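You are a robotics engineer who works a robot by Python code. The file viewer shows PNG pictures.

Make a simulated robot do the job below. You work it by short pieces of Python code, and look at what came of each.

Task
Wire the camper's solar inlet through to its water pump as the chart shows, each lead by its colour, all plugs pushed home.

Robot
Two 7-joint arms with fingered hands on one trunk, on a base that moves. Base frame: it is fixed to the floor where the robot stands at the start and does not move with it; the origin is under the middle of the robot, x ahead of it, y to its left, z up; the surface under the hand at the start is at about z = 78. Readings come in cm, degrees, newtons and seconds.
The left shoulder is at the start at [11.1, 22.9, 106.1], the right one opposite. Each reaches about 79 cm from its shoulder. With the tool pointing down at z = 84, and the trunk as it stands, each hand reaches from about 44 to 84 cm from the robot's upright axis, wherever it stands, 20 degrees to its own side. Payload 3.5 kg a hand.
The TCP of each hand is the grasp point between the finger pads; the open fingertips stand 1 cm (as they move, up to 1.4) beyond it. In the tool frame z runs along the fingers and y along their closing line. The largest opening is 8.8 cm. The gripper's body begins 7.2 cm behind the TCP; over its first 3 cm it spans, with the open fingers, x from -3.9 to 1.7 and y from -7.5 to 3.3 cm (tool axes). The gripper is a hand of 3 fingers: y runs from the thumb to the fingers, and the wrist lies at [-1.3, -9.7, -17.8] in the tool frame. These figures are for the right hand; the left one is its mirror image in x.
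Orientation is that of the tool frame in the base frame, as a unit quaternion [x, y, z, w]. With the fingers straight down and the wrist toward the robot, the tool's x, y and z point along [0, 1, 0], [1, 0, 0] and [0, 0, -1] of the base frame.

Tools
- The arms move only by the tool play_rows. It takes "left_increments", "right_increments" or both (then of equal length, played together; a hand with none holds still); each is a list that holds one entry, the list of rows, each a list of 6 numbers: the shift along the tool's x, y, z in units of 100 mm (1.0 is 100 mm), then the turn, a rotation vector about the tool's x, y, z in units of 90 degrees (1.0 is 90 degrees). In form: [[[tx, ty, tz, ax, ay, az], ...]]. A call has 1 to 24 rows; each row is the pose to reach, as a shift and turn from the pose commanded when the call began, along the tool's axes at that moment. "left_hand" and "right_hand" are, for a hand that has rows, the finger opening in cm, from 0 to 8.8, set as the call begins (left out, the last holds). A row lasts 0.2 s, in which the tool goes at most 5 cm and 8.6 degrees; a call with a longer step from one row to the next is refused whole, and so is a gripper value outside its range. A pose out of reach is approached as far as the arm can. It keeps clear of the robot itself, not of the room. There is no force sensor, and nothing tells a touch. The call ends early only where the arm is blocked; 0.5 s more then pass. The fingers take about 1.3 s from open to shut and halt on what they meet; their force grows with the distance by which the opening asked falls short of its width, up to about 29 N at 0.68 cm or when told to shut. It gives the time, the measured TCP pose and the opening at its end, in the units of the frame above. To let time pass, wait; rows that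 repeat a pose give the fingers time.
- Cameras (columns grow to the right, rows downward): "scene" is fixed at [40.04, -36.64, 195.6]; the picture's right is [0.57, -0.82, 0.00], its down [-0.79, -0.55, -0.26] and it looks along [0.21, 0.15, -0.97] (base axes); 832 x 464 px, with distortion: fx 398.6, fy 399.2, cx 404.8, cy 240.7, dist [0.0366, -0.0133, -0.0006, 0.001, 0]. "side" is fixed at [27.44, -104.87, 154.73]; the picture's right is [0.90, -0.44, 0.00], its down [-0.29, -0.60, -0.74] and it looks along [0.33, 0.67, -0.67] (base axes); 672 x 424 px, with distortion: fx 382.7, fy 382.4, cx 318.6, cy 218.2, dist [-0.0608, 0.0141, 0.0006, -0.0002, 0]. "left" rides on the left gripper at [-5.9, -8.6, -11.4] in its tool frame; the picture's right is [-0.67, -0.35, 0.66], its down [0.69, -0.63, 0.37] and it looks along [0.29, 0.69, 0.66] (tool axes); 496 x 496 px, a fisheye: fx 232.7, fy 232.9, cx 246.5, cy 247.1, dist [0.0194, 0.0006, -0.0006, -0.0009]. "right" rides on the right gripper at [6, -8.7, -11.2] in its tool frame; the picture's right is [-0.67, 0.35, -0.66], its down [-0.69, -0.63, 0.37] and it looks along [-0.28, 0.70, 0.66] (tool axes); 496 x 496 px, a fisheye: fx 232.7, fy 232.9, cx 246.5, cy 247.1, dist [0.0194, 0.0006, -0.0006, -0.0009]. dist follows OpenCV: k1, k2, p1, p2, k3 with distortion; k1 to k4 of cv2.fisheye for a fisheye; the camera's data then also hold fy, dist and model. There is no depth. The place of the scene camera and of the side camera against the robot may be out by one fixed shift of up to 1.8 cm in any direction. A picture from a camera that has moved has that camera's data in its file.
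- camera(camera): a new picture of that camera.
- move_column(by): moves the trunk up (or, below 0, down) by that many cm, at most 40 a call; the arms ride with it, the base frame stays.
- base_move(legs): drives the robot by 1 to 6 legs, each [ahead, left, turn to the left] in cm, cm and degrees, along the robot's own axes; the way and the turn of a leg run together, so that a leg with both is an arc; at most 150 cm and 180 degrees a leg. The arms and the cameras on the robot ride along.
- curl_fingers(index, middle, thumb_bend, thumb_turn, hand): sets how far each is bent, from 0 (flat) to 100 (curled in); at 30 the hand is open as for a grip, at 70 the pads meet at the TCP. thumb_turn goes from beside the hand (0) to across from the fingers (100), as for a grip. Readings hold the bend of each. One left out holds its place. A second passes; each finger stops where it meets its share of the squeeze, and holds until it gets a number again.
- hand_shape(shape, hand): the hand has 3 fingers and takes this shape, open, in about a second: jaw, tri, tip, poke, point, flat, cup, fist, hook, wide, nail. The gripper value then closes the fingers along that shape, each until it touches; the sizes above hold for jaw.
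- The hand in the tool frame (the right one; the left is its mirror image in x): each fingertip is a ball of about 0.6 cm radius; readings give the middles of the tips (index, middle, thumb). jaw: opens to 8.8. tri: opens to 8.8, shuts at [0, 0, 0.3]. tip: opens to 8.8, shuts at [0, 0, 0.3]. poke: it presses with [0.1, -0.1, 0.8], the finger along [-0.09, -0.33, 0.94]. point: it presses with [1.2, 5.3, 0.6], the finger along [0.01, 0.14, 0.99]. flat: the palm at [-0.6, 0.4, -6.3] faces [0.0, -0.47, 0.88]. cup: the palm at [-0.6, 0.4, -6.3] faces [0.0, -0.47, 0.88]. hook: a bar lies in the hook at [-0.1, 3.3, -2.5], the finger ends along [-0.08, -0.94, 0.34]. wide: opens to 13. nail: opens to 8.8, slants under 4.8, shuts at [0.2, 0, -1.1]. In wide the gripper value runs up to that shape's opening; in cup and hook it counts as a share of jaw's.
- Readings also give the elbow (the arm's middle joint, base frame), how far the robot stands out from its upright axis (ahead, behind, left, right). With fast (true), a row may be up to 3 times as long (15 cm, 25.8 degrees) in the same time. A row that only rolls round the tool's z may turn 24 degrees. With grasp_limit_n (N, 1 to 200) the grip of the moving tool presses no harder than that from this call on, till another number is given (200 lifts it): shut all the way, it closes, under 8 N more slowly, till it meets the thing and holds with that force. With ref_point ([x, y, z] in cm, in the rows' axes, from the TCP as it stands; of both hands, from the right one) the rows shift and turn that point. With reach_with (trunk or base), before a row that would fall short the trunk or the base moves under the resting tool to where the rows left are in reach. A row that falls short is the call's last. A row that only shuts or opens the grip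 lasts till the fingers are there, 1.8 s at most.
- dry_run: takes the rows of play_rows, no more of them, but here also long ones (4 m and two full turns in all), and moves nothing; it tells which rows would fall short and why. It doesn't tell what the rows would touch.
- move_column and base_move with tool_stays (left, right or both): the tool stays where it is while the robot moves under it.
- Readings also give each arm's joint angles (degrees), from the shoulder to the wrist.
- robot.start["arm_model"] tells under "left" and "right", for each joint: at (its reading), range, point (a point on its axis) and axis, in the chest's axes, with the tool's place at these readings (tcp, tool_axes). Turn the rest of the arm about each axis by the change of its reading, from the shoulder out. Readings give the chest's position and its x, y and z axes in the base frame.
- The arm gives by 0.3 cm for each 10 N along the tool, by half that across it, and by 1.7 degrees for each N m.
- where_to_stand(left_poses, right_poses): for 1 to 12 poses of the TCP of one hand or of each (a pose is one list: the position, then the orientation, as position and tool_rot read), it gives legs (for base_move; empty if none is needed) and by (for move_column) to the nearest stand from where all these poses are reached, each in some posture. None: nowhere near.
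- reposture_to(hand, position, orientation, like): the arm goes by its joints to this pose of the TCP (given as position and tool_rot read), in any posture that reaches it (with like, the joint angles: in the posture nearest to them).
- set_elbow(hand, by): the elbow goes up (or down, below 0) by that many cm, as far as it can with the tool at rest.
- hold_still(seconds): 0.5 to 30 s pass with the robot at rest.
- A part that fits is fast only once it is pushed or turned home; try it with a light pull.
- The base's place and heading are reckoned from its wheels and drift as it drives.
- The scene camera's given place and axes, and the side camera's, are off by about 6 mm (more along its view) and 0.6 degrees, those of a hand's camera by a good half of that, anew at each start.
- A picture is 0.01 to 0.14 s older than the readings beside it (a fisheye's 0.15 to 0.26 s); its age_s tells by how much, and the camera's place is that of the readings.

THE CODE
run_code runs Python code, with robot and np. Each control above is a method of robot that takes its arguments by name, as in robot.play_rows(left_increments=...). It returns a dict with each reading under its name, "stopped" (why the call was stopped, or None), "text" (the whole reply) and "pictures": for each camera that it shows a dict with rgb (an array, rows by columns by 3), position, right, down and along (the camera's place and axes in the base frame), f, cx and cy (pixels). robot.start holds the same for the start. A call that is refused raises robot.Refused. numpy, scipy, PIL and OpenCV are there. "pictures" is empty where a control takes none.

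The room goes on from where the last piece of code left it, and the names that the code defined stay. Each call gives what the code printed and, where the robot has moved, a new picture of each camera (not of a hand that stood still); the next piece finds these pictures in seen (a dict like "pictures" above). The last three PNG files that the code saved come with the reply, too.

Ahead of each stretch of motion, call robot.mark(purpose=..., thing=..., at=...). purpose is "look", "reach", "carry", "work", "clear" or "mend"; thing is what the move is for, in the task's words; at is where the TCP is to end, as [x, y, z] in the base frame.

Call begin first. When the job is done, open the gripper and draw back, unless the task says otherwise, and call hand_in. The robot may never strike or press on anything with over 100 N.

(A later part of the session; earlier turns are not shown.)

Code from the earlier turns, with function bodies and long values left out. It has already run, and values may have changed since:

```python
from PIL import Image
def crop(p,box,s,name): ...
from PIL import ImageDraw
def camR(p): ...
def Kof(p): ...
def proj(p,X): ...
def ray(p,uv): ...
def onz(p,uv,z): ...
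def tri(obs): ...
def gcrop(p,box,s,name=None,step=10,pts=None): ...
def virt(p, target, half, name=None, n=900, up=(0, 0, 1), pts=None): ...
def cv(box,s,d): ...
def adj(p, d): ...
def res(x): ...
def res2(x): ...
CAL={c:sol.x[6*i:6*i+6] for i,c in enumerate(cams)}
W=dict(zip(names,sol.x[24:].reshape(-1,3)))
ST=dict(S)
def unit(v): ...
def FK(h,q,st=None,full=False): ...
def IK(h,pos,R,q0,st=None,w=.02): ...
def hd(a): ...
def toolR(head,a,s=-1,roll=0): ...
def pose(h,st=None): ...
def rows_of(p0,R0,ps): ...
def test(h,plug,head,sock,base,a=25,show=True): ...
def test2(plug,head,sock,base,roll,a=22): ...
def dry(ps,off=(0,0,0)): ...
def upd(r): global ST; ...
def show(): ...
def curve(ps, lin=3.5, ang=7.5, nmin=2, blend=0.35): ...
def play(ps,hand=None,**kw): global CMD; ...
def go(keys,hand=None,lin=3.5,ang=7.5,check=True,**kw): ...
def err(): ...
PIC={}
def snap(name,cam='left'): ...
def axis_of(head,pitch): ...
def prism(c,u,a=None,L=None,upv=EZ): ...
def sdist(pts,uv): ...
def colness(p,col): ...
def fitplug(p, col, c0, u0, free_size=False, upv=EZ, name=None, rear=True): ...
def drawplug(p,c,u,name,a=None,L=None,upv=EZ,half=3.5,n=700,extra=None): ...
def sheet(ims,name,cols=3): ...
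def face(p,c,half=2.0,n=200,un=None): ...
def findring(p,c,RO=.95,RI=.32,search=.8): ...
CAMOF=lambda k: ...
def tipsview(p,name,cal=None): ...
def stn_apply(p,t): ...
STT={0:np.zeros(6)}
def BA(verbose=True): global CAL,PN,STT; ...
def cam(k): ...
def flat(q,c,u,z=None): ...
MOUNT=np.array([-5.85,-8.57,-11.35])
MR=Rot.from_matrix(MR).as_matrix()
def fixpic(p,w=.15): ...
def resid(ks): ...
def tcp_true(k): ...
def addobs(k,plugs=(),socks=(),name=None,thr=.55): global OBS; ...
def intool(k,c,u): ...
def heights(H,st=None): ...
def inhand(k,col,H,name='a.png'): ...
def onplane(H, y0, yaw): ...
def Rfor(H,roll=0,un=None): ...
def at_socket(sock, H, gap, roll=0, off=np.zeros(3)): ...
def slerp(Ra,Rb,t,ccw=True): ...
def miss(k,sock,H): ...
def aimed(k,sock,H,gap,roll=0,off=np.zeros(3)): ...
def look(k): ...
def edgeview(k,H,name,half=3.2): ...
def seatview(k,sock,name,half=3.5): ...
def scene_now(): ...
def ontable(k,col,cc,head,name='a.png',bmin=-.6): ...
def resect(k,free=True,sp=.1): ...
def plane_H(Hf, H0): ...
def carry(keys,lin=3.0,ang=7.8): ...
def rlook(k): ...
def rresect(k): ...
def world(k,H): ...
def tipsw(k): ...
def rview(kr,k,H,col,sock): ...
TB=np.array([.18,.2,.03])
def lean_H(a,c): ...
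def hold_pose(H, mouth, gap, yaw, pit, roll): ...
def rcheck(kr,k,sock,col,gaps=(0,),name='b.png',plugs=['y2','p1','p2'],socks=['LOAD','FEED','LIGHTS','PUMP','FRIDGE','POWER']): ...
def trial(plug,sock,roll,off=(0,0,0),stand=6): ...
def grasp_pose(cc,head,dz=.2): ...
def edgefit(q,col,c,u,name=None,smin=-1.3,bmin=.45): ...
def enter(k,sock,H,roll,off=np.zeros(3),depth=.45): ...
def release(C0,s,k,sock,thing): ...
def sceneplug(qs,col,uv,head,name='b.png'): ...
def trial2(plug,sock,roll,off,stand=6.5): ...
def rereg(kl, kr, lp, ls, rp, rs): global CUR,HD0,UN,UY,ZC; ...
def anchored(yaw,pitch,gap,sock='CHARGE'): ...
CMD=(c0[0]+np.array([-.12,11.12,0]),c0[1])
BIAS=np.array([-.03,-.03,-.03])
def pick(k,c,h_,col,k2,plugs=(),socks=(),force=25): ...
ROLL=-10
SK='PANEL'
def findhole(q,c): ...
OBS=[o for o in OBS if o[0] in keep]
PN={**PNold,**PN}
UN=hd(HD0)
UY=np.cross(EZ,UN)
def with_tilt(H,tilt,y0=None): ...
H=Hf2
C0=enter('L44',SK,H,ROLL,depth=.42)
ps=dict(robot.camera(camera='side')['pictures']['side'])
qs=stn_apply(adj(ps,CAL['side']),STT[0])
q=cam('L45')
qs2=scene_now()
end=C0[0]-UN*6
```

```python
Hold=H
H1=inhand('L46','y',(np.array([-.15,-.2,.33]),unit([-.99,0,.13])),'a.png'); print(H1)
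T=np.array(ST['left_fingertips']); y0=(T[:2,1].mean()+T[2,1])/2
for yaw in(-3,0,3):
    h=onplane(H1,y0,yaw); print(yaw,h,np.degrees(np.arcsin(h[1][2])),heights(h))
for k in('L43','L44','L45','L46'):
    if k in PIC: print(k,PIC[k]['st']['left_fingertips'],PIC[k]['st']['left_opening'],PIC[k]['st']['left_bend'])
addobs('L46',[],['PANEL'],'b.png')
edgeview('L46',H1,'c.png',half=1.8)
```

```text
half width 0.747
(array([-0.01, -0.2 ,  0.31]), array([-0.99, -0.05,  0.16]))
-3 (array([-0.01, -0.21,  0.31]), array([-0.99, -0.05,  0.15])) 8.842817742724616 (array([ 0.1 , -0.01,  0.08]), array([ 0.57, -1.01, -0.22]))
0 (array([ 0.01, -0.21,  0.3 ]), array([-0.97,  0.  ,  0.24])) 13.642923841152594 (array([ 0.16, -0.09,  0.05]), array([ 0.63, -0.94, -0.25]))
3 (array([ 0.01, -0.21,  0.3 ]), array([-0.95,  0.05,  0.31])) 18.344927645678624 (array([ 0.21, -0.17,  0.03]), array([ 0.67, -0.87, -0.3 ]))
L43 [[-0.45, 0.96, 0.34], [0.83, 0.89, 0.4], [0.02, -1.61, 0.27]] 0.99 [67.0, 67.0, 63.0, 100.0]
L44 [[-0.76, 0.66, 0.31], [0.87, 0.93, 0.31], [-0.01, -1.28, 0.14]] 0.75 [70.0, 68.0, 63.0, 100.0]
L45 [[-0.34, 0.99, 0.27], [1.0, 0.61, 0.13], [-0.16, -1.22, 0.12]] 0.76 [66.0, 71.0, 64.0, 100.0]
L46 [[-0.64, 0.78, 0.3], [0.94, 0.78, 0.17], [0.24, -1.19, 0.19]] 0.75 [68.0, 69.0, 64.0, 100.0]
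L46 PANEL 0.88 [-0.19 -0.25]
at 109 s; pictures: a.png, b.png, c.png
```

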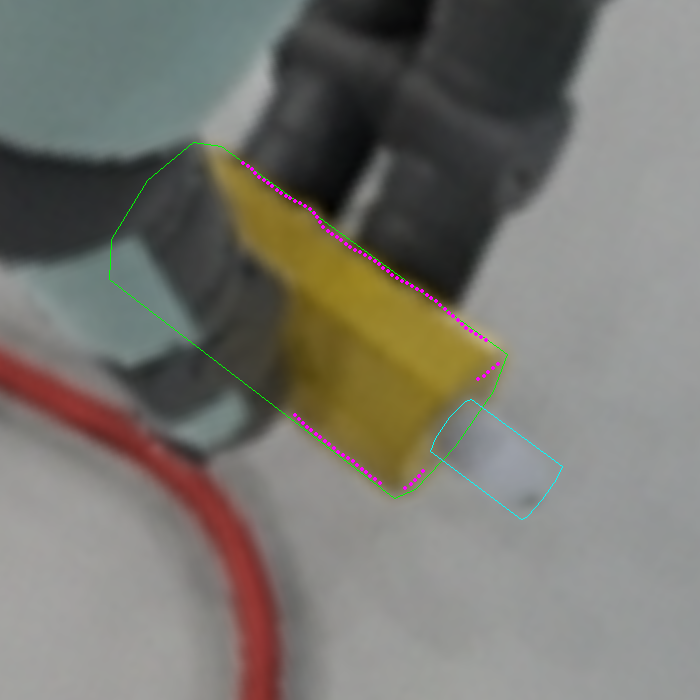

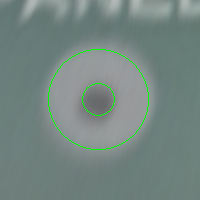

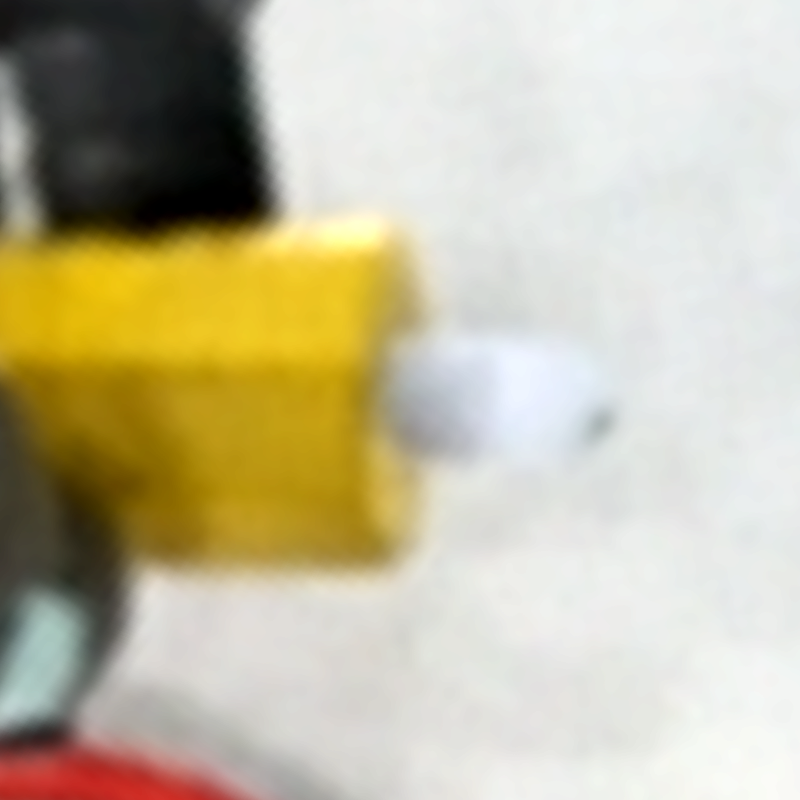

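```python
for k in PIC:
    if k.startswith('L') and 'st' in PIC[k] and PIC[k]['st'].get('left_opening',9)<2: print(k,PIC[k]['st']['left_fingertips'],PIC[k]['st']['left_opening'],PIC[k]['st']['left_bend'])
C=MOUNT+CAL['left'][:3]@MR
for yaw in(-6,-3,0,3):
    h=onplane(H1,y0,yaw); v=unit(h[0]+h[1]*1.6-C); print(yaw,'tilt',np.degrees(np.arcsin(-v@h[1])).round(1),'lean',np.degrees(np.arcsin(h[1][2])).round(1))
ims=[]
for k in('L43','L44','L46'):
    edgeview(k,H1,'t.png',half=2.2); ims.append(Image.open('t.png').resize((600,600)).copy())
sheet(ims,'a.png',3)
```

```text
L4 [[-0.46, 0.84, 0.32], [0.85, 0.8, 0.3], [-0.01, -1.71, 0.2]] 1.33 [67.0, 67.0, 61.0, 100.0]
L5 [[-0.51, 0.34, 0.24], [0.86, 0.29, 0.28], [-0.02, -0.65, 0.19]] 0.0 [70.0, 71.0, 70.0, 100.0]
L7 [[-0.52, 0.99, 0.33], [0.92, 1.47, 0.34], [-0.13, -1.72, 0.29]] 1.5 [65.0, 62.0, 62.0, 100.0]
L8 [[-0.44, 0.82, 0.27], [0.9, 1.0, 0.28], [-0.08, -1.28, 0.15]] 1.08 [68.0, 67.0, 64.0, 100.0]
L9 [[-0.35, 0.94, 0.34], [0.9, 1.0, 0.28], [-0.08, -1.28, 0.15]] 1.13 [68.0, 67.0, 63.0, 100.0]
L10 [[-0.35, 0.94, 0.34], [0.86, 0.9, 0.21], [-0.15, -1.4, 0.16]] 1.04 [68.0, 68.0, 63.0, 100.0]
L11 [[-0.47, 0.87, 0.27], [0.86, 0.9, 0.21], [0.03, -1.41, 0.18]] 1.07 [68.0, 68.0, 63.0, 100.0]
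L12 [[-0.39, 0.67, 0.25], [0.86, 0.9, 0.21], [0.03, -1.41, 0.18]] 1.05 [69.0, 68.0, 64.0, 100.0]
L13 [[-0.3, 0.81, 0.2], [0.86, 0.9, 0.21], [0.22, -1.26, 0.18]] 1.12 [69.0, 68.0, 63.0, 100.0]
L14 [[-0.44, 0.8, 0.39], [0.86, 0.9, 0.21], [0.38, -1.25, 0.25]] 0.89 [70.0, 69.0, 63.0, 100.0]
L15 [[-0.44, 0.8, 0.39], [0.86, 0.9, 0.21], [0.19, -1.3, 0.22]] 0.86 [69.0, 68.0, 63.0, 100.0]
L16 [[-0.44, 0.8, 0.39], [0.86, 0.9, 0.21], [0.08, -1.35, 0.2]] 0.87 [69.0, 68.0, 63.0, 100.0]
L19 [[-0.56, 0.97, 0.34], [0.85, 1.0, 0.32], [-0.04, -1.28, 0.21]] 0.97 [67.0, 67.0, 64.0, 100.0]
L20 [[-0.39, 0.67, 0.33], [0.85, 1.0, 0.32], [0.08, -1.26, 0.22]] 0.84 [70.0, 67.0, 65.0, 100.0]
L21 [[-0.39, 0.67, 0.33], [0.85, 1.0, 0.32], [0.08, -1.26, 0.22]] 0.85 [70.0, 67.0, 65.0, 100.0]
L22 [[-0.41, 0.57, 0.24], [0.85, 1.0, 0.32], [0.07, -1.25, 0.24]] 0.92 [70.0, 67.0, 65.0, 100.0]
L23 [[-0.48, -0.26, -0.03], [0.97, 1.13, 0.47], [0.35, -0.51, 0.0]] 0.44 [74.0, 65.0, 67.0, 100.0]
L25 [[-0.82, 0.84, 0.33], [0.84, 1.05, 0.23], [0.03, -1.32, 0.24]] 1.34 [69.0, 67.0, 63.0, 100.0]
L26 [[-0.57, 0.56, 0.16], [0.84, 1.05, 0.23], [0.68, -1.09, 0.07]] 0.9 [71.0, 67.0, 63.0, 100.0]
L27 [[-0.11, 0.59, 0.17], [0.97, 0.79, 0.2], [0.35, -1.16, 0.2]] 0.89 [70.0, 69.0, 63.0, 100.0]
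L30 [[-0.48, 0.77, 0.36], [1.0, 0.84, 0.24], [0.11, -1.3, 0.18]] 0.65 [68.0, 68.0, 63.0, 100.0]
L31 [[-0.48, 0.77, 0.36], [0.94, 0.87, 0.27], [0.22, -1.32, 0.22]] 0.63 [68.0, 68.0, 63.0, 100.0]
L32 [[-0.48, 0.77, 0.36], [0.94, 0.87, 0.27], [0.34, -1.34, 0.19]] 0.59 [67.0, 68.0, 63.0, 100.0]
L33 [[-0.52, 0.77, 0.36], [0.94, 0.87, 0.27], [0.14, -1.25, 0.26]] 0.58 [67.0, 68.0, 63.0, 100.0]
L36 [[-0.39, 0.86, 0.45], [0.98, 0.96, 0.3], [0.04, -1.14, 0.13]] 0.71 [67.0, 67.0, 65.0, 100.0]
L37 [[-0.5, 0.87, 0.38], [0.98, 0.96, 0.3], [0.04, -1.14, 0.13]] 0.71 [67.0, 67.0, 65.0, 100.0]
L38 [[-0.38, 0.93, 0.26], [0.98, 1.16, 0.32], [0.28, -1.24, 0.25]] 0.73 [67.0, 66.0, 65.0, 100.0]
L39 [[-0.38, 0.93, 0.26], [1.08, 1.09, 0.38], [0.42, -1.09, 0.16]] 0.7 [67.0, 66.0, 65.0, 100.0]
L40 [[-0.38, 0.93, 0.26], [0.96, 1.15, 0.25], [0.22, -1.22, 0.13]] 0.7 [67.0, 66.0, 65.0, 100.0]
L43 [[-0.45, 0.96, 0.34], [0.83, 0.89, 0.4], [0.02, -1.61, 0.27]] 0.99 [67.0, 67.0, 63.0, 100.0]
L44 [[-0.76, 0.66, 0.31], [0.87, 0.93, 0.31], [-0.01, -1.28, 0.14]] 0.75 [70.0, 68.0, 63.0, 100.0]
L45 [[-0.34, 0.99, 0.27], [1.0, 0.61, 0.13], [-0.16, -1.22, 0.12]] 0.76 [66.0, 71.0, 64.0, 100.0]
L46 [[-0.64, 0.78, 0.3], [0.94, 0.78, 0.17], [0.24, -1.19, 0.19]] 0.75 [68.0, 69.0, 64.0, 100.0]
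-6 tilt 16.4 lean 4.0
-3 tilt 10.7 lean 8.8
0 tilt 5.1 lean 13.6
3 tilt -0.5 lean 18.3
at 109 s; pictures: t.png, a.png
```

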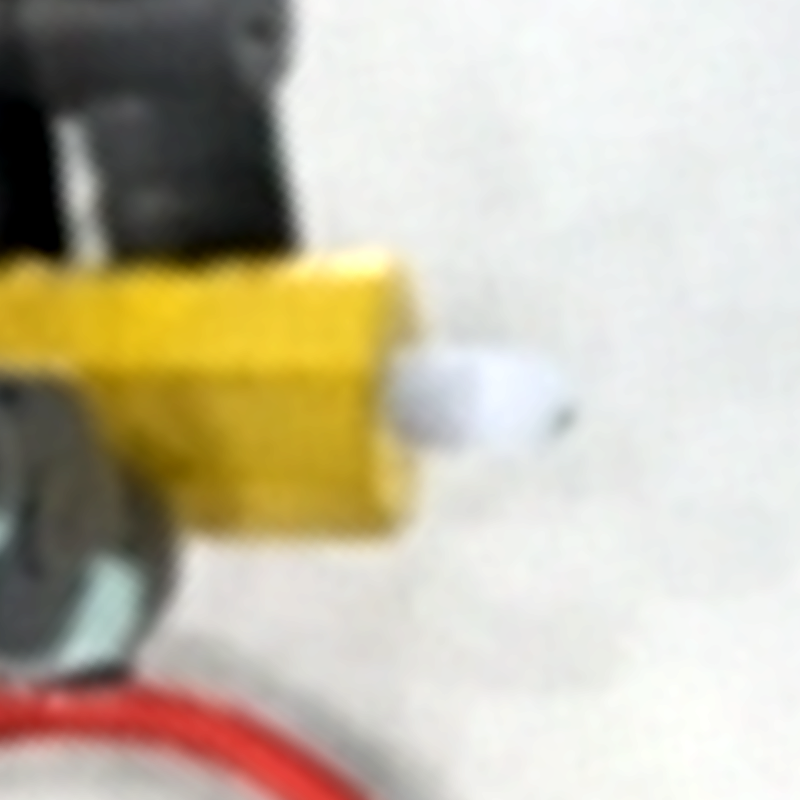

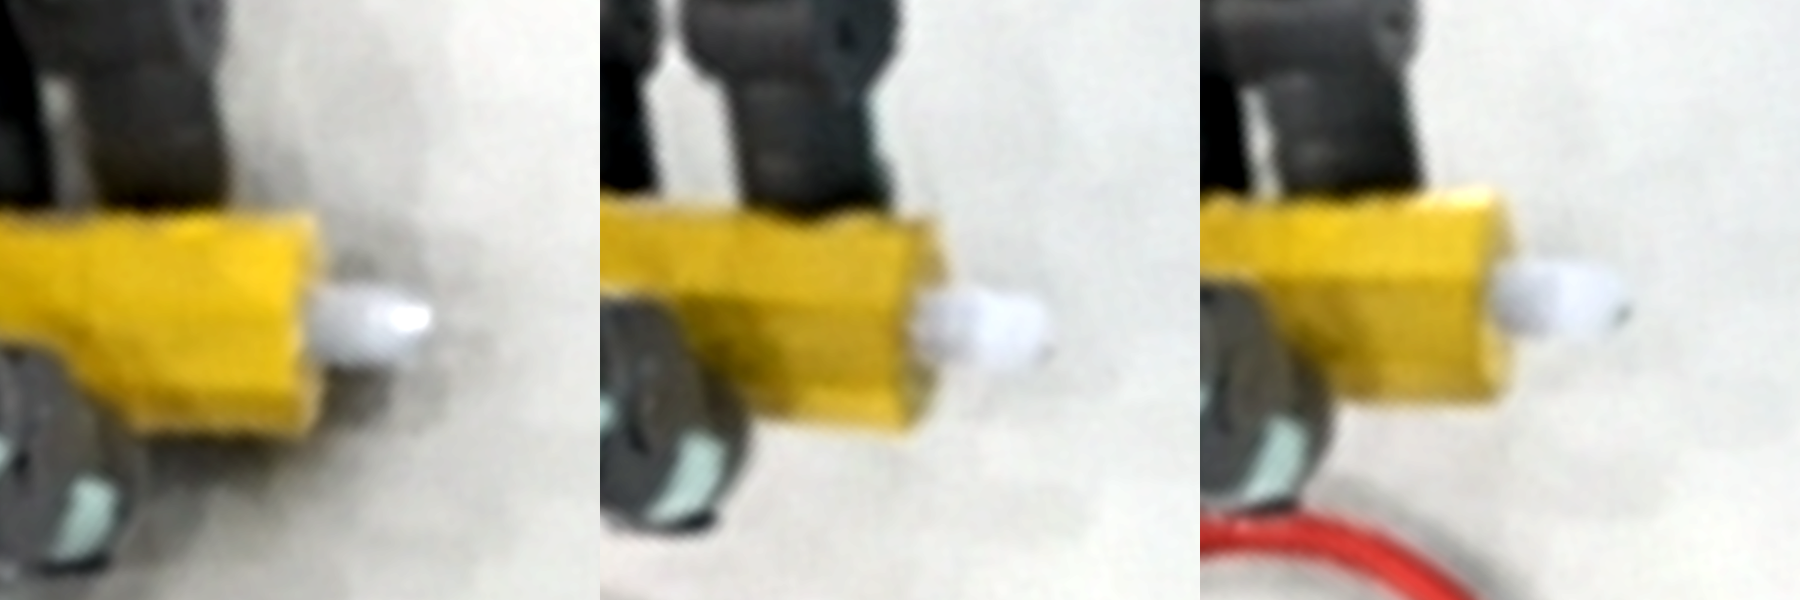

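```python
H=onplane(H1,y0,-2.5); print(H); resect('L46'); miss('L46',SK,H)
C0=aimed('L46',SK,H,0,ROLL); print(C0[0])
robot.mark(purpose='mend',thing='yellow plug into the controller PANEL socket',at=[float(v) for v in C0[0]])
go([(C0[0]-UN*1.0,C0[1])],lin=1.8,ang=4); show(); print(err())
look('L47'); resect('L47')
H2=inhand('L47','y',H,'a.png'); print(H2, onplane(H2,y0,-2.5))
ims=[]
for k in('L46','L47'):
    edgeview(k,H,'t.png',half=2.2); ims.append(Image.open('t.png').resize((700,700)).copy())
sheet(ims,'b.png',2)
seatview('L47',SK,'c.png')
```

```text
(array([-0.01, -0.2 ,  0.31]), array([-0.98, -0.04,  0.17]))
L46 rms px 0.07 true-cmd [ 0.07 -0.21 -0.13]
to hole: along 6.35 left -0.10 up 0.13; axis yaw 6.3 pitch -3.4
[78.57  3.95 83.42]
t 111.2 pos [77.75, 3.96, 83.29] open 0.63 q [108.0, 52.4, -102.6, 56.9, 113.2, -94.8, 150.7] elbow [46.65, 6.0, 108.81] tips [[-0.76, 0.81, 0.25], [0.93, 0.74, 0.27], [0.14, -1.23, 0.21]]
(array([ 0.18, -0.04, -0.13]), array([ 0.01, -0.15, -0.16]))
half width 0.76
(array([-0.05, -0.23,  0.33]), array([-0.97, -0.13,  0.22])) (array([-0.02, -0.2 ,  0.36]), array([-0.93, -0.04,  0.36]))
at 112 s; pictures: scene, left, side, t.png, b.png, c.png
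```

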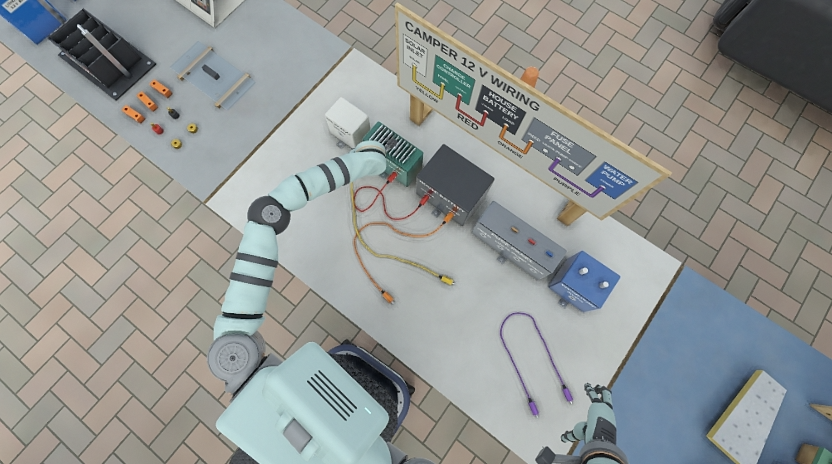

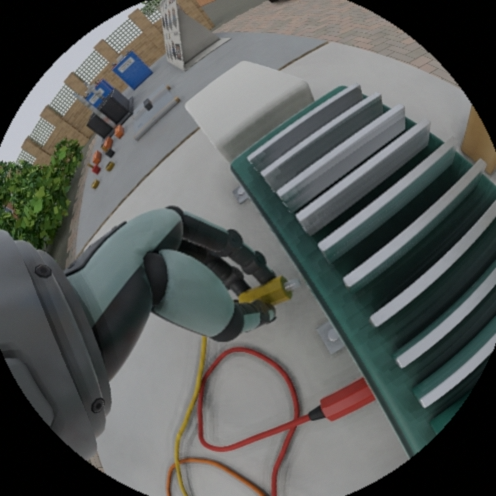

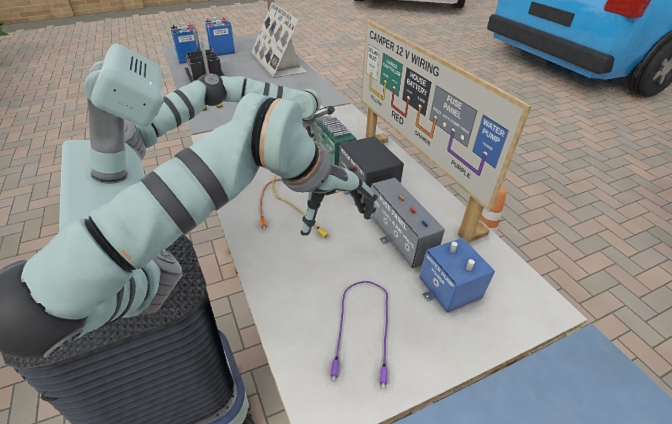

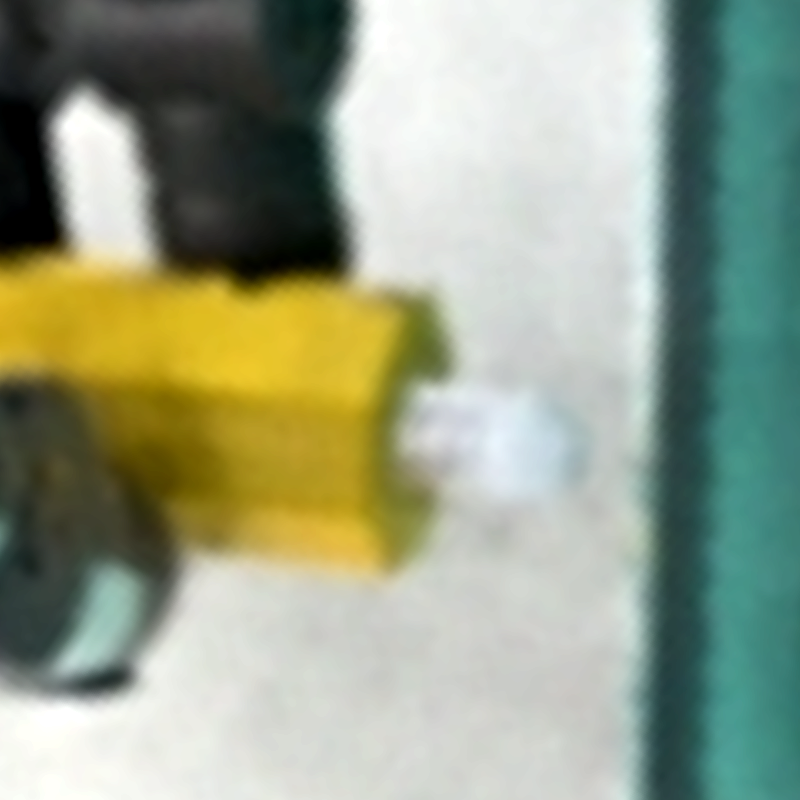

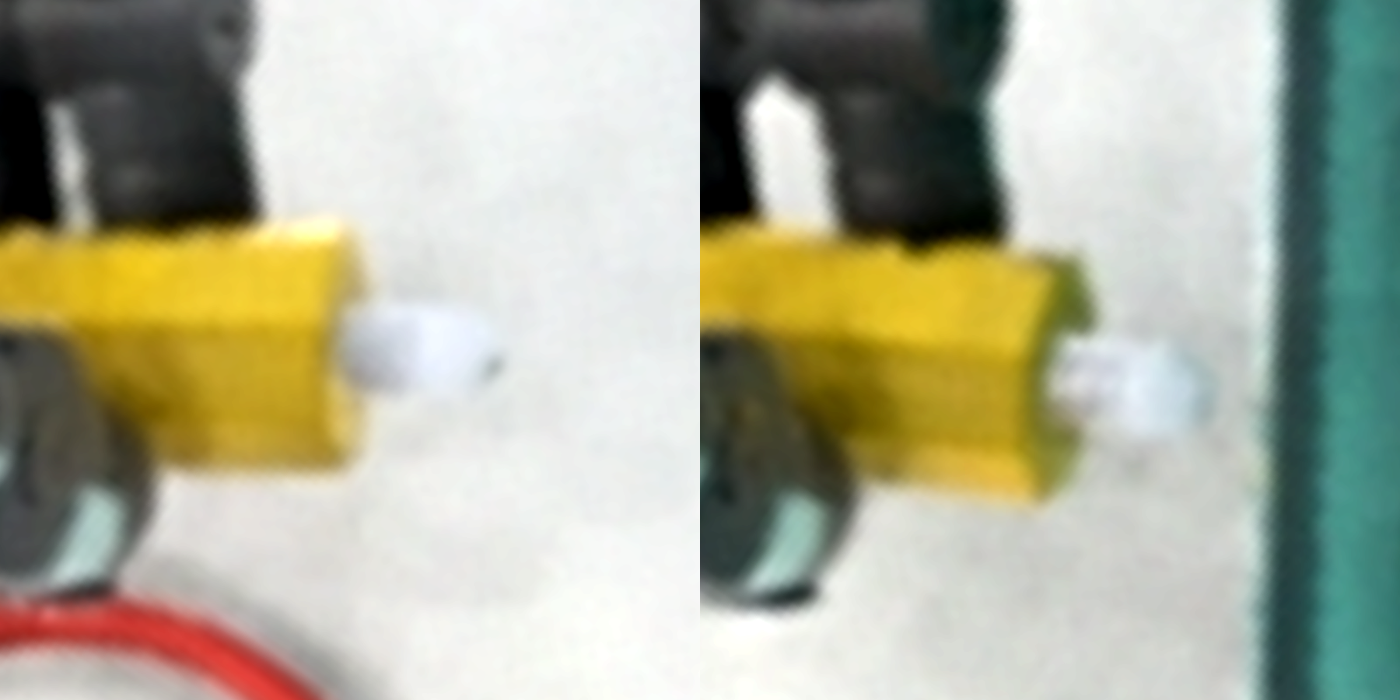

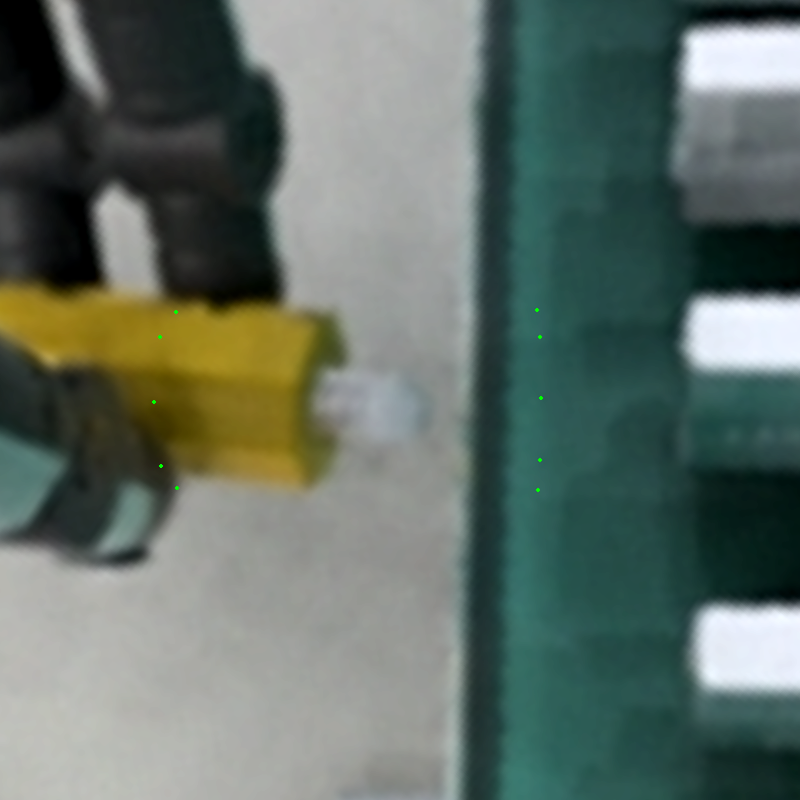

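```python
def tilt_of(h):
    v=unit(h[0]+h[1]*1.6-C); return np.degrees(np.arcsin(-v@h[1]))
def tipd(h): return np.linalg.norm(h[0]+h[1]*2.55-C)
print('old',tilt_of(Hold),tipd(Hold),Hold[0]+Hold[1]*2.55)
print('L46',tilt_of(H),tipd(H),H[0]+H[1]*2.55)
for yy in(-.22,-.33):
  for t in(12,15.5,19):
    h=with_tilt(H2,t,yy); print(yy,t,h,'yaw',np.degrees(np.arcsin(h[1][1])).round(1),'lean',np.degrees(np.arcsin(h[1][2])).round(1),'tip',h[0]+h[1]*2.55,round(tipd(h),2)); miss('L47',SK,h)
print(PIC['L47']['st']['left_bend'])
# on-table references
for k,col in(('L43','y'),('L36','o')):
    p=PIC[k]; q=cam(k); c=tcp_true(k)+p['Rt']@np.array([-.2,-.3,.3]); u=p['Rt']@unit([-.98,0,.19]); hh=np.degrees(np.arctan2(u[1],u[0]))
    c2,h2=ontable(k,col,c,hh,name='t.png',bmin=.55); h=intool(k,c2,hd(h2)); T=np.array(p['st']['left_fingertips']); print(k,h,tilt_of(h),(T[:2,1].mean()+T[2,1])/2)
```

```text
old 14.327348939689712 14.380578528503413 [-2.72 -0.73  0.67]
L46 9.77568264786637 14.694027423299135 [-2.52 -0.32  0.73]
-0.22 12 (array([-0.05, -0.22,  0.34]), array([-0.97, -0.15,  0.18])) yaw -8.7 lean 10.5 tip [-2.52 -0.61  0.8 ] 14.6
to hole: along 0.99 left 0.12 up -0.04; axis yaw -6.2 pitch 0.3
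-0.22 15.5 (array([-0.05, -0.22,  0.34]), array([-0.97, -0.18,  0.13])) yaw -10.4 lean 7.4 tip [-2.53 -0.68  0.67] 14.45
to hole: along 1.00 left 0.17 up -0.19; axis yaw -7.4 pitch 3.6
-0.22 19 (array([-0.05, -0.22,  0.34]), array([-0.97, -0.21,  0.08])) yaw -12.2 lean 4.3 tip [-2.53 -0.76  0.53] 14.29
to hole: along 1.02 left 0.23 up -0.33; axis yaw -8.5 pitch 6.9
-0.33 12 (array([-0.13, -0.33,  0.18]), array([-0.97, -0.15,  0.18])) yaw -8.7 lean 10.4 tip [-2.61 -0.72  0.64] 14.39
to hole: along 0.93 left 0.20 up -0.23; axis yaw -6.2 pitch 0.4
-0.33 15.5 (array([-0.13, -0.33,  0.18]), array([-0.98, -0.18,  0.13])) yaw -10.5 lean 7.3 tip [-2.61 -0.79  0.5 ] 14.23
to hole: along 0.94 left 0.25 up -0.38; axis yaw -7.4 pitch 3.7
-0.33 19 (array([-0.13, -0.33,  0.18]), array([-0.97, -0.21,  0.07])) yaw -12.2 lean 4.2 tip [-2.61 -0.87  0.37] 14.08
to hole: along 0.96 left 0.30 up -0.53; axis yaw -8.6 pitch 6.9
[69.0, 68.0, 64.0, 100.0]
plug [ 51.44 -35.04  78.83] -159.4 half width 0.767
L43 (array([-0.07, -0.35,  0.37]), array([-0.98, -0.06,  0.19])) 8.911235265821038 -0.3425
plug [68.16  3.84 78.83] -60.5 half width 0.746
L36 (array([-0.09, -0.2 ,  0.34]), array([-0.98, -0.05,  0.19])) 8.450994784109081 -0.11499999999999999
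at 112 s; pictures: t.png
```

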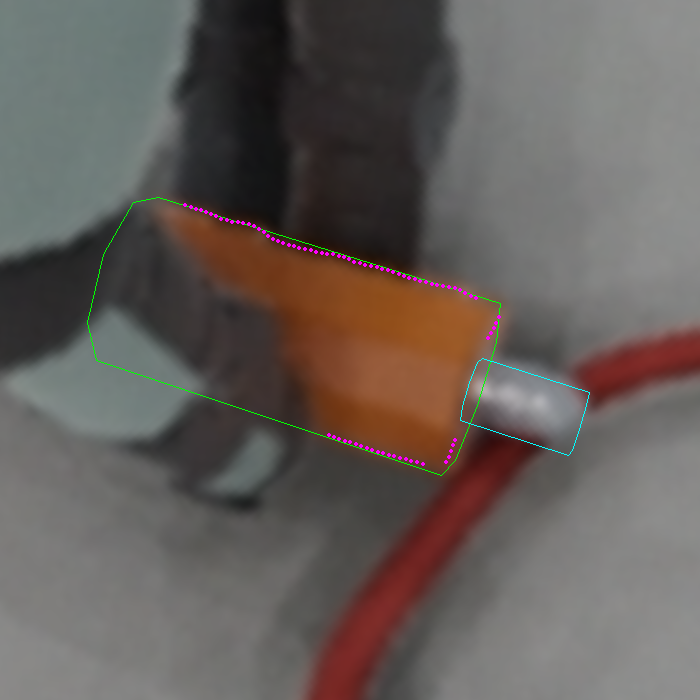

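```python
print([o for o in OBS if o[0] in('L44','L46')], BIAS, TB)
ims=[]
for k in('L44','L46'):
    q=cam(k); print(k,'true-cmd',tcp_true(k)-PIC[k]['cmd'][0],'read-cmd',PIC[k]['position']-PIC[k]['Rt']@MOUNT-PIC[k]['cmd'][0])
    for n in('PANEL','BATT'):
        im,s,uy=face(q,W[n]); im=im.astype(float); lo,hi=np.percentile(im,[1,99.7]); I=Image.fromarray(np.clip((im-lo)/(hi-lo)*255,0,255).astype(np.uint8)).resize((500,500),Image.BICUBIC); d=ImageDraw.Draw(I); d.ellipse([250-125,250-125,250+125,250+125],outline=(0,255,0)); ims.append(I)
    ims.append(seatview(k,'BATT',None).resize((500,500)))
sheet(ims,'a.png',3)
```

```text
[('L44', 'PANEL', array([378.22, 216.08]), 0.35), ('L44', 'SOLAR', array([276.27, 124.83]), 0.6), ('L44', 'BATT', array([460.75, 321.4 ]), 0.6), ('L44', 'b2', array([394.75, 292.5 ]), 0.5), ('L44', 'b1', array([282.25, 160.75]), 0.6), ('L46', 'PANEL', array([381.3 , 220.15]), 0.35)] [-0.03 -0.03 -0.03] [0.18 0.2  0.03]
L44 true-cmd [ 0.18  0.03 -0.16] read-cmd [ 0.21  0.07 -0.11]
L46 true-cmd [ 0.07 -0.21 -0.13] read-cmd [ 0.13 -0.13 -0.15]
at 112 s; pictures: a.png
```

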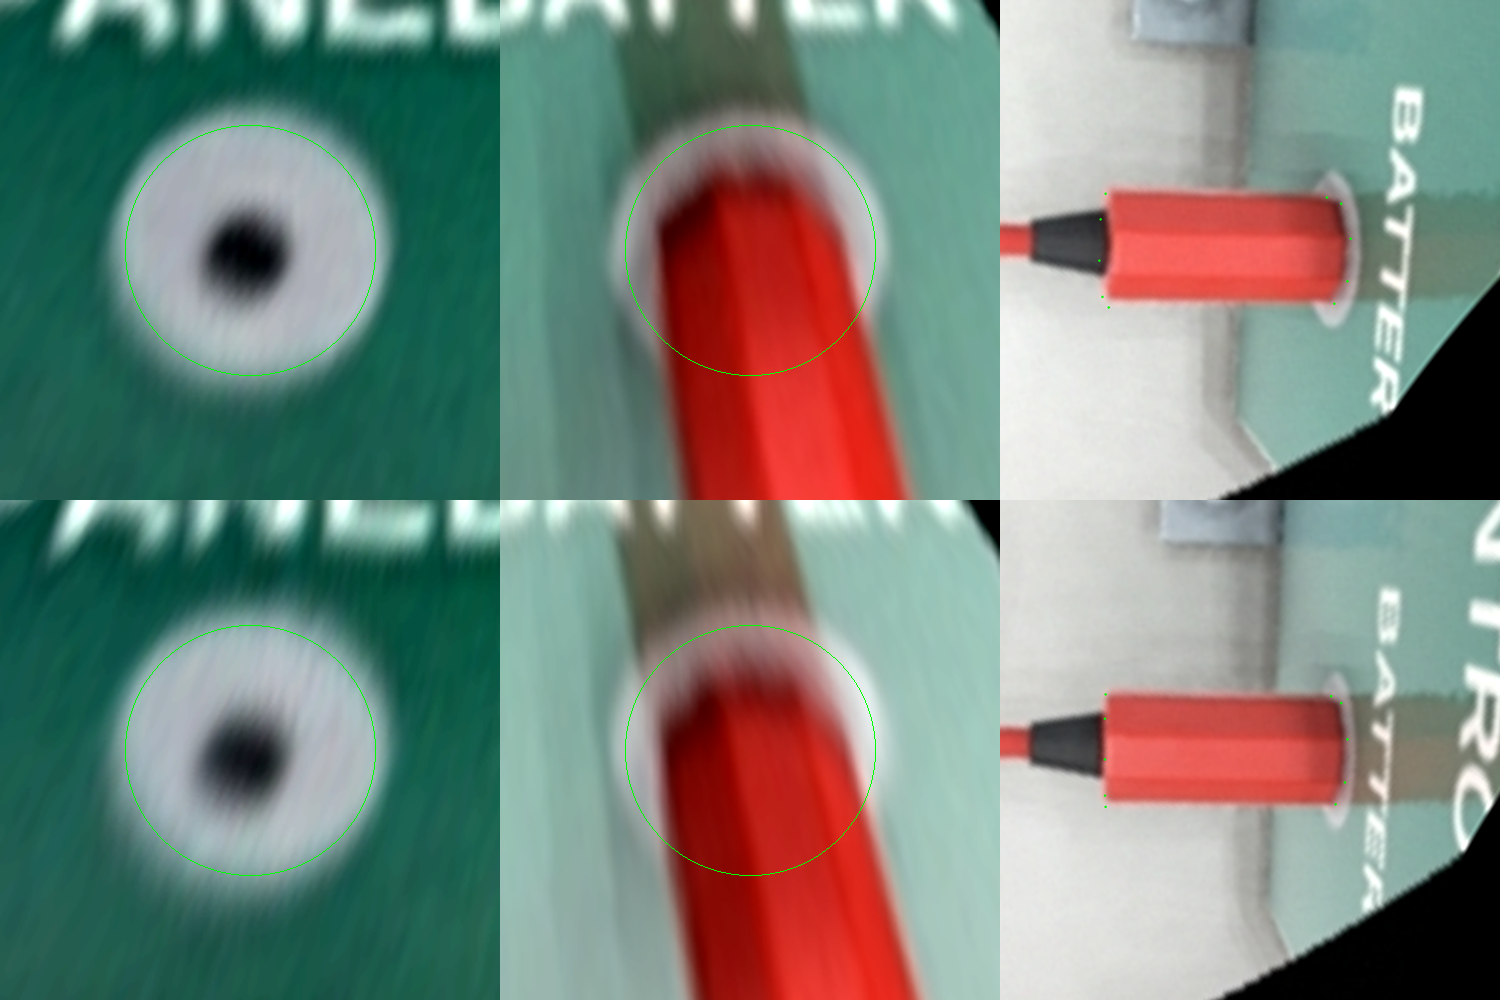

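```python
def vv(k,X,half=1.6,n=400):
    q=cam(k); vq=virt(q,X,half,n=n,up=-np.cross(X-q['position'],UN)); im=vq['rgb'].astype(float); lo,hi=np.percentile(im,[1,99.7]); I=Image.fromarray(np.clip((im-lo)/(hi-lo)*255,0,255).astype(np.uint8)); d=ImageDraw.Draw(I); d.line([(n/2-8,n/2),(n/2+8,n/2)],fill=(0,255,0)); d.line([(n/2,n/2-8),(n/2,n/2+8)],fill=(0,255,0)); return I,vq
p=PIC['L47']; PN['L47']=np.r_[camR(p)@np.array([-.045,-.06,-.015]),0,0,0]; print(tcp_true('L47')-p['cmd'][0])
ims=[]
for X in(W['b2'],W['BATT']-UN*4.2):
    for k in('L44','L46','L47'): ims.append(vv(k,X)[0])
sheet(ims,'a.png',3); print(W['b2'])
```

```text
[ 0.15 -0.1  -0.16]
[79.84 -0.52 78.4 ]
at 112 s; pictures: a.png
```

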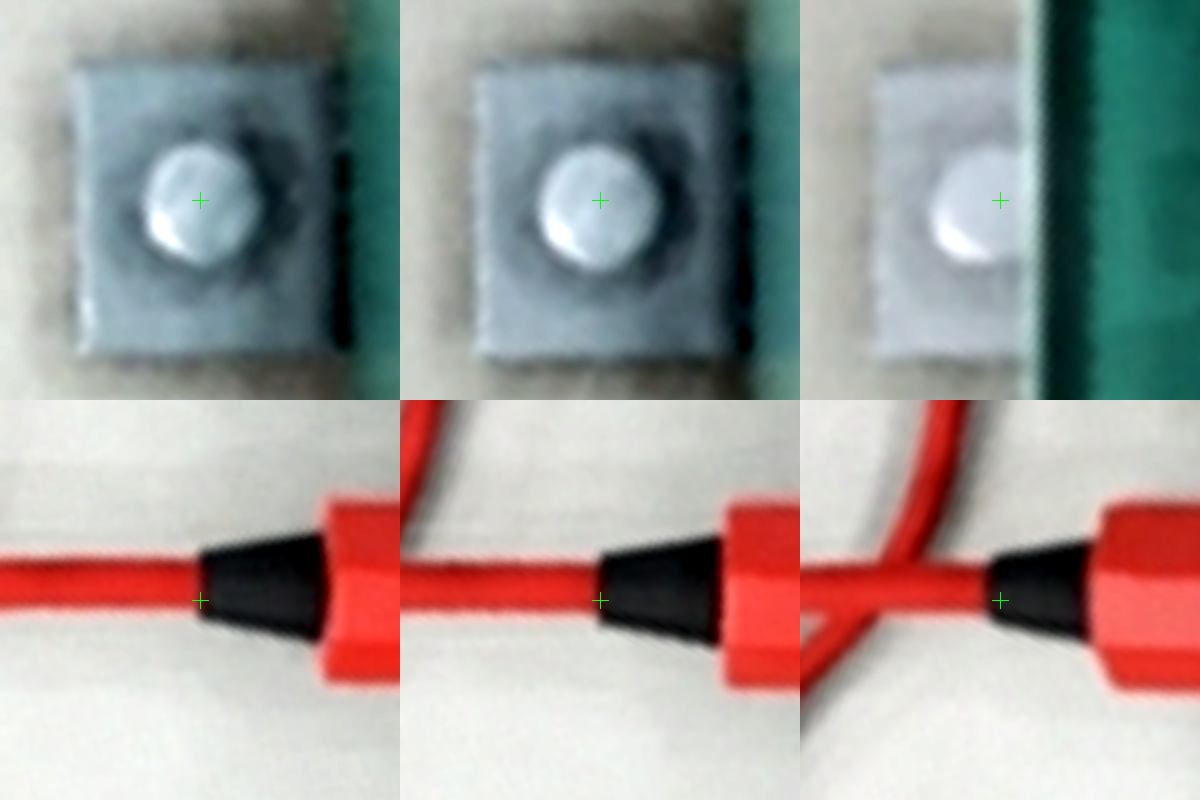

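```python
H=with_tilt(H2,15,-.25); print(H); d=miss('L47',SK,H)
p=PIC['L47']; R=CMD[1]
P0=CMD[0]+d            # commanded TCP with the pin's tip at the mouth
cw=world('L47',H)[0]; side=(W[SK]-UN*2.55)-(cw+d); side-=UN*(side@UN); print('to put the body on the axis',side@UY,side[2])
robot.mark(purpose='mend',thing='yellow plug into the controller PANEL socket',at=[float(v) for v in P0+UN*.35])
play([(P0+UN*s,R) for s in(-.6,-.3,0,.2,.35)]); show(); print(err(),ST['left_bend'])
look('L48'); p=PIC['L48']; PN['L48']=np.r_[camR(p)@np.array([-.045,-.06,-.015]),0,0,0]; miss('L48',SK,H)
ims=[]
for k in('L47','L48'):
    edgeview(k,H,'t.png',half=2.6); ims.append(Image.open('t.png').resize((700,700)).copy())
sheet(ims,'b.png',2)
seatview('L48',SK,'c.png')
```

```text
(array([-0.07, -0.25,  0.3 ]), array([-0.97, -0.18,  0.14]))
to hole: along 0.88 left 0.25 up -0.13; axis yaw -7.2 pitch 3.1
to put the body on the axis -0.32071152171750106 0.13939124418385518
t 113.7 pos [78.6, 4.37, 83.13] open 0.73 q [106.8, 49.4, -101.8, 50.4, 113.4, -94.8, 147.2] elbow [47.1, 4.55, 107.66] tips [[-0.52, 0.83, 0.27], [1.06, 0.94, 0.36], [0.21, -1.14, 0.21]]
(array([-0.22,  0.19, -0.16]), array([0.11, 0.1 , 0.05])) [69.0, 67.0, 65.0, 100.0]
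to hole: along 0.06 left -0.22 up 0.04; axis yaw -7.1 pitch 2.8
at 114 s; pictures: scene, left, side, t.png, b.png, c.png
```

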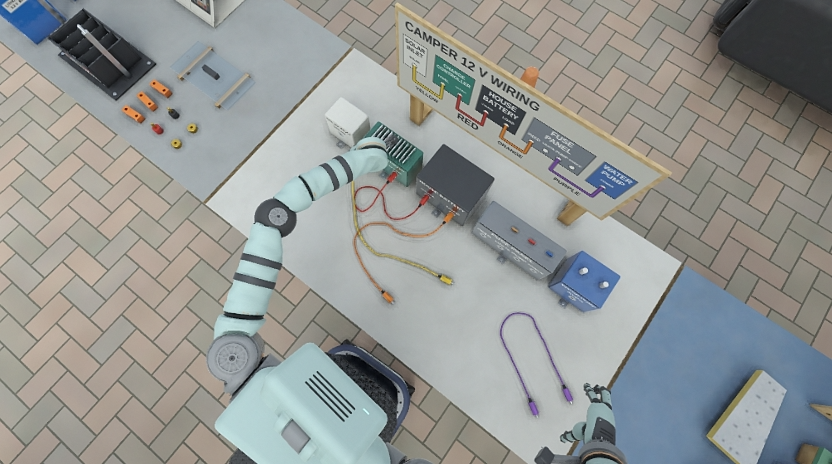

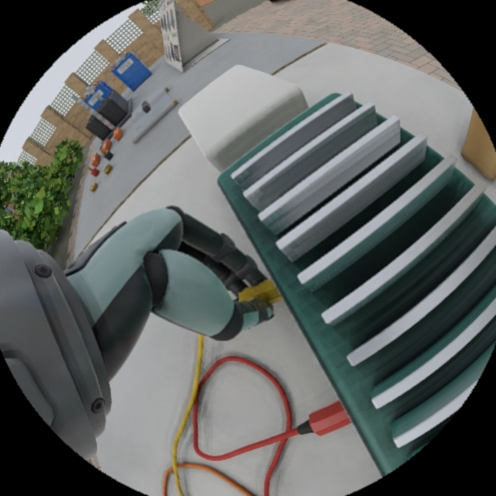

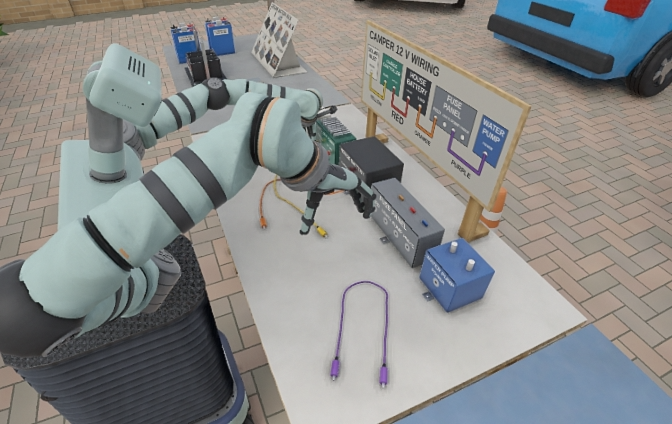

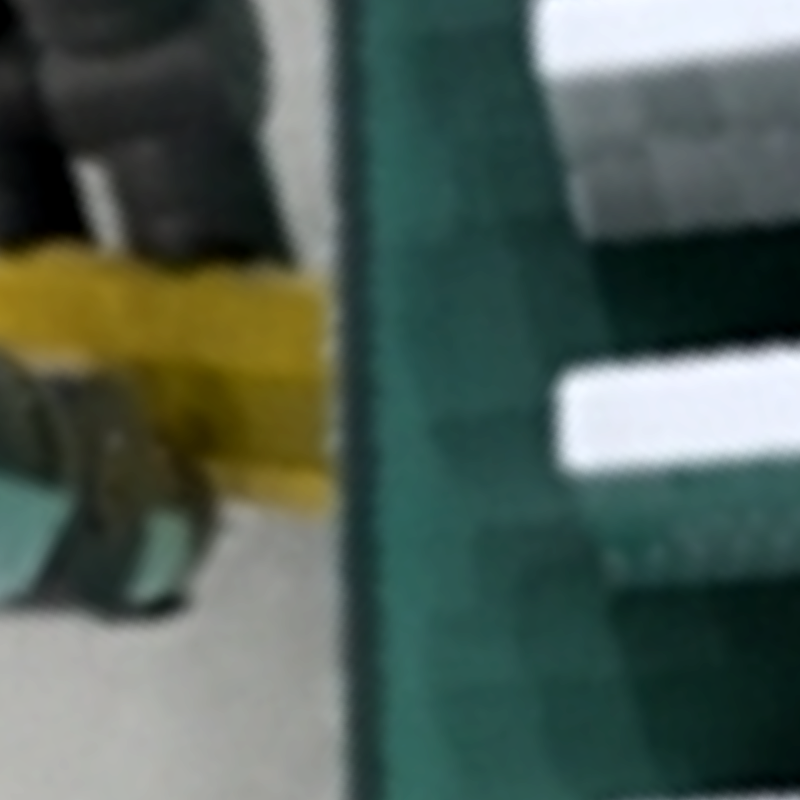

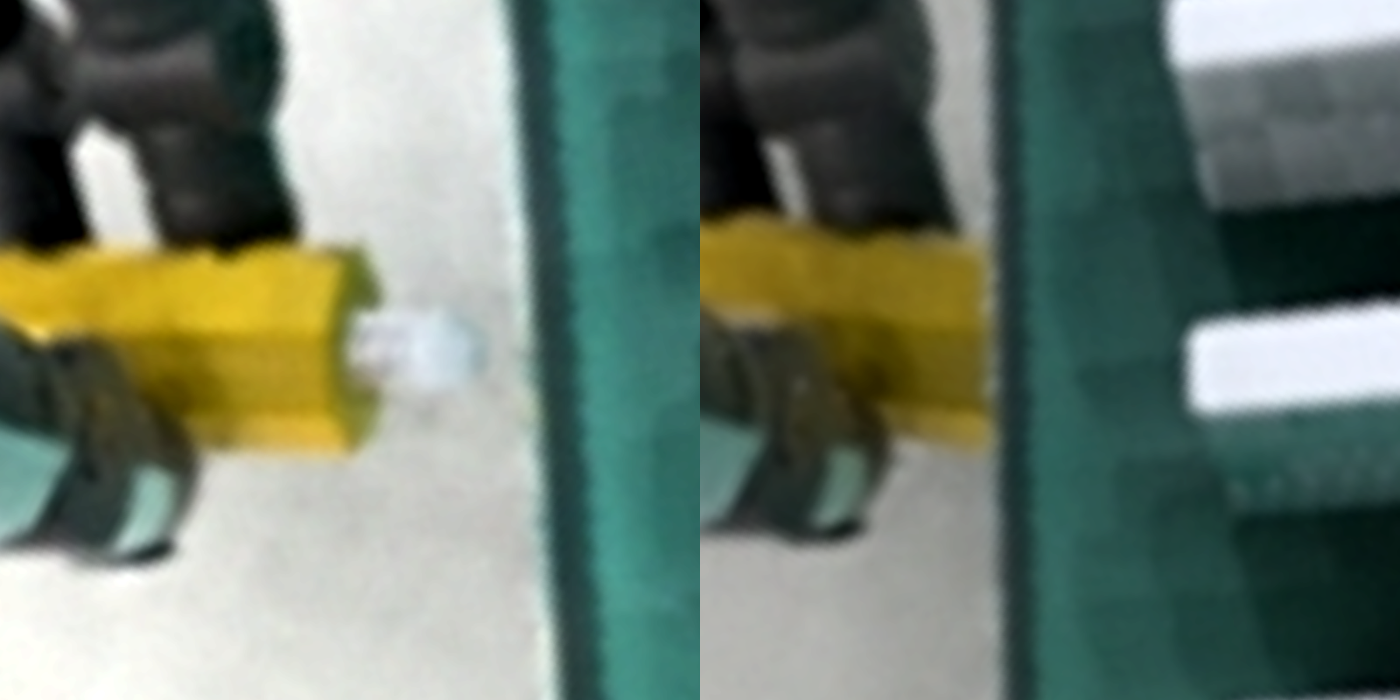

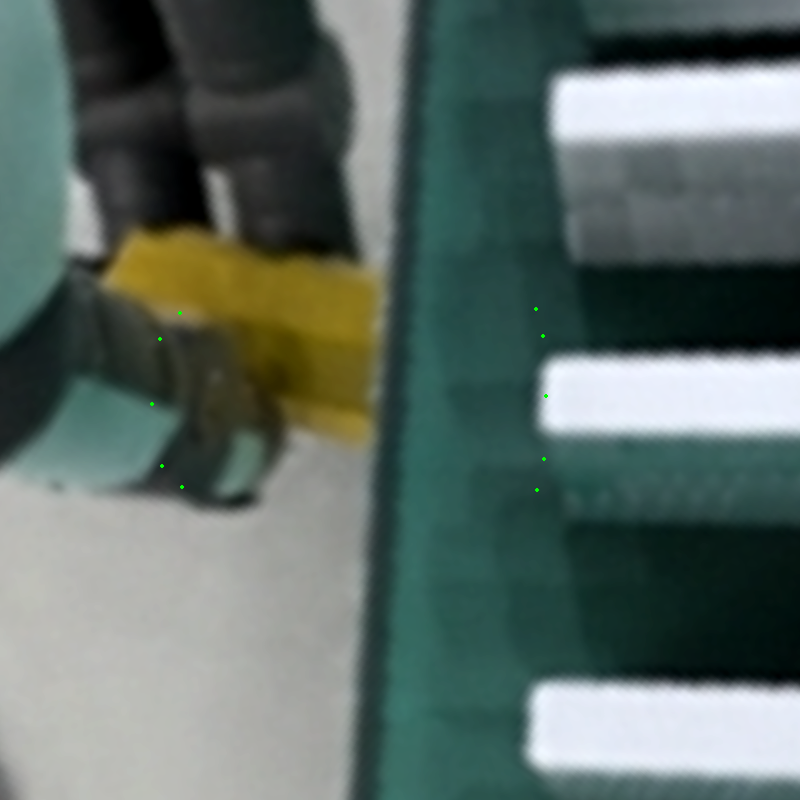

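```python
ims=[]
for k in('L47','L48','L45'): ims.append(vv(k,W['BATT']-UN*4.2)[0])
sheet(ims,'a.png',3)
for k in('L45','L47','L48'): print(k,tcp_true(k)-PIC[k]['cmd'][0],PIC[k]['cmd'][0],PIC[k].get('age_s'))
sheet([gcrop(PIC[k],(210,130,430,400),3.2,step=20) for k in('L47','L48')],'b.png',2)
sheet([gcrop(PIC[k],(310,40,496,260),3.8,step=20) for k in('L44','L46')],'c.png',2)
```

```text
L45 [ 0.03  0.   -0.1 ] [78.64  3.76 83.45] 0.193
L47 [ 0.15 -0.1  -0.16] [77.57  4.   83.42] 0.206
L48 [-0.24  0.14 -0.19] [78.82  4.18 83.29] 0.182
at 114 s; pictures: a.png, b.png, c.png
```

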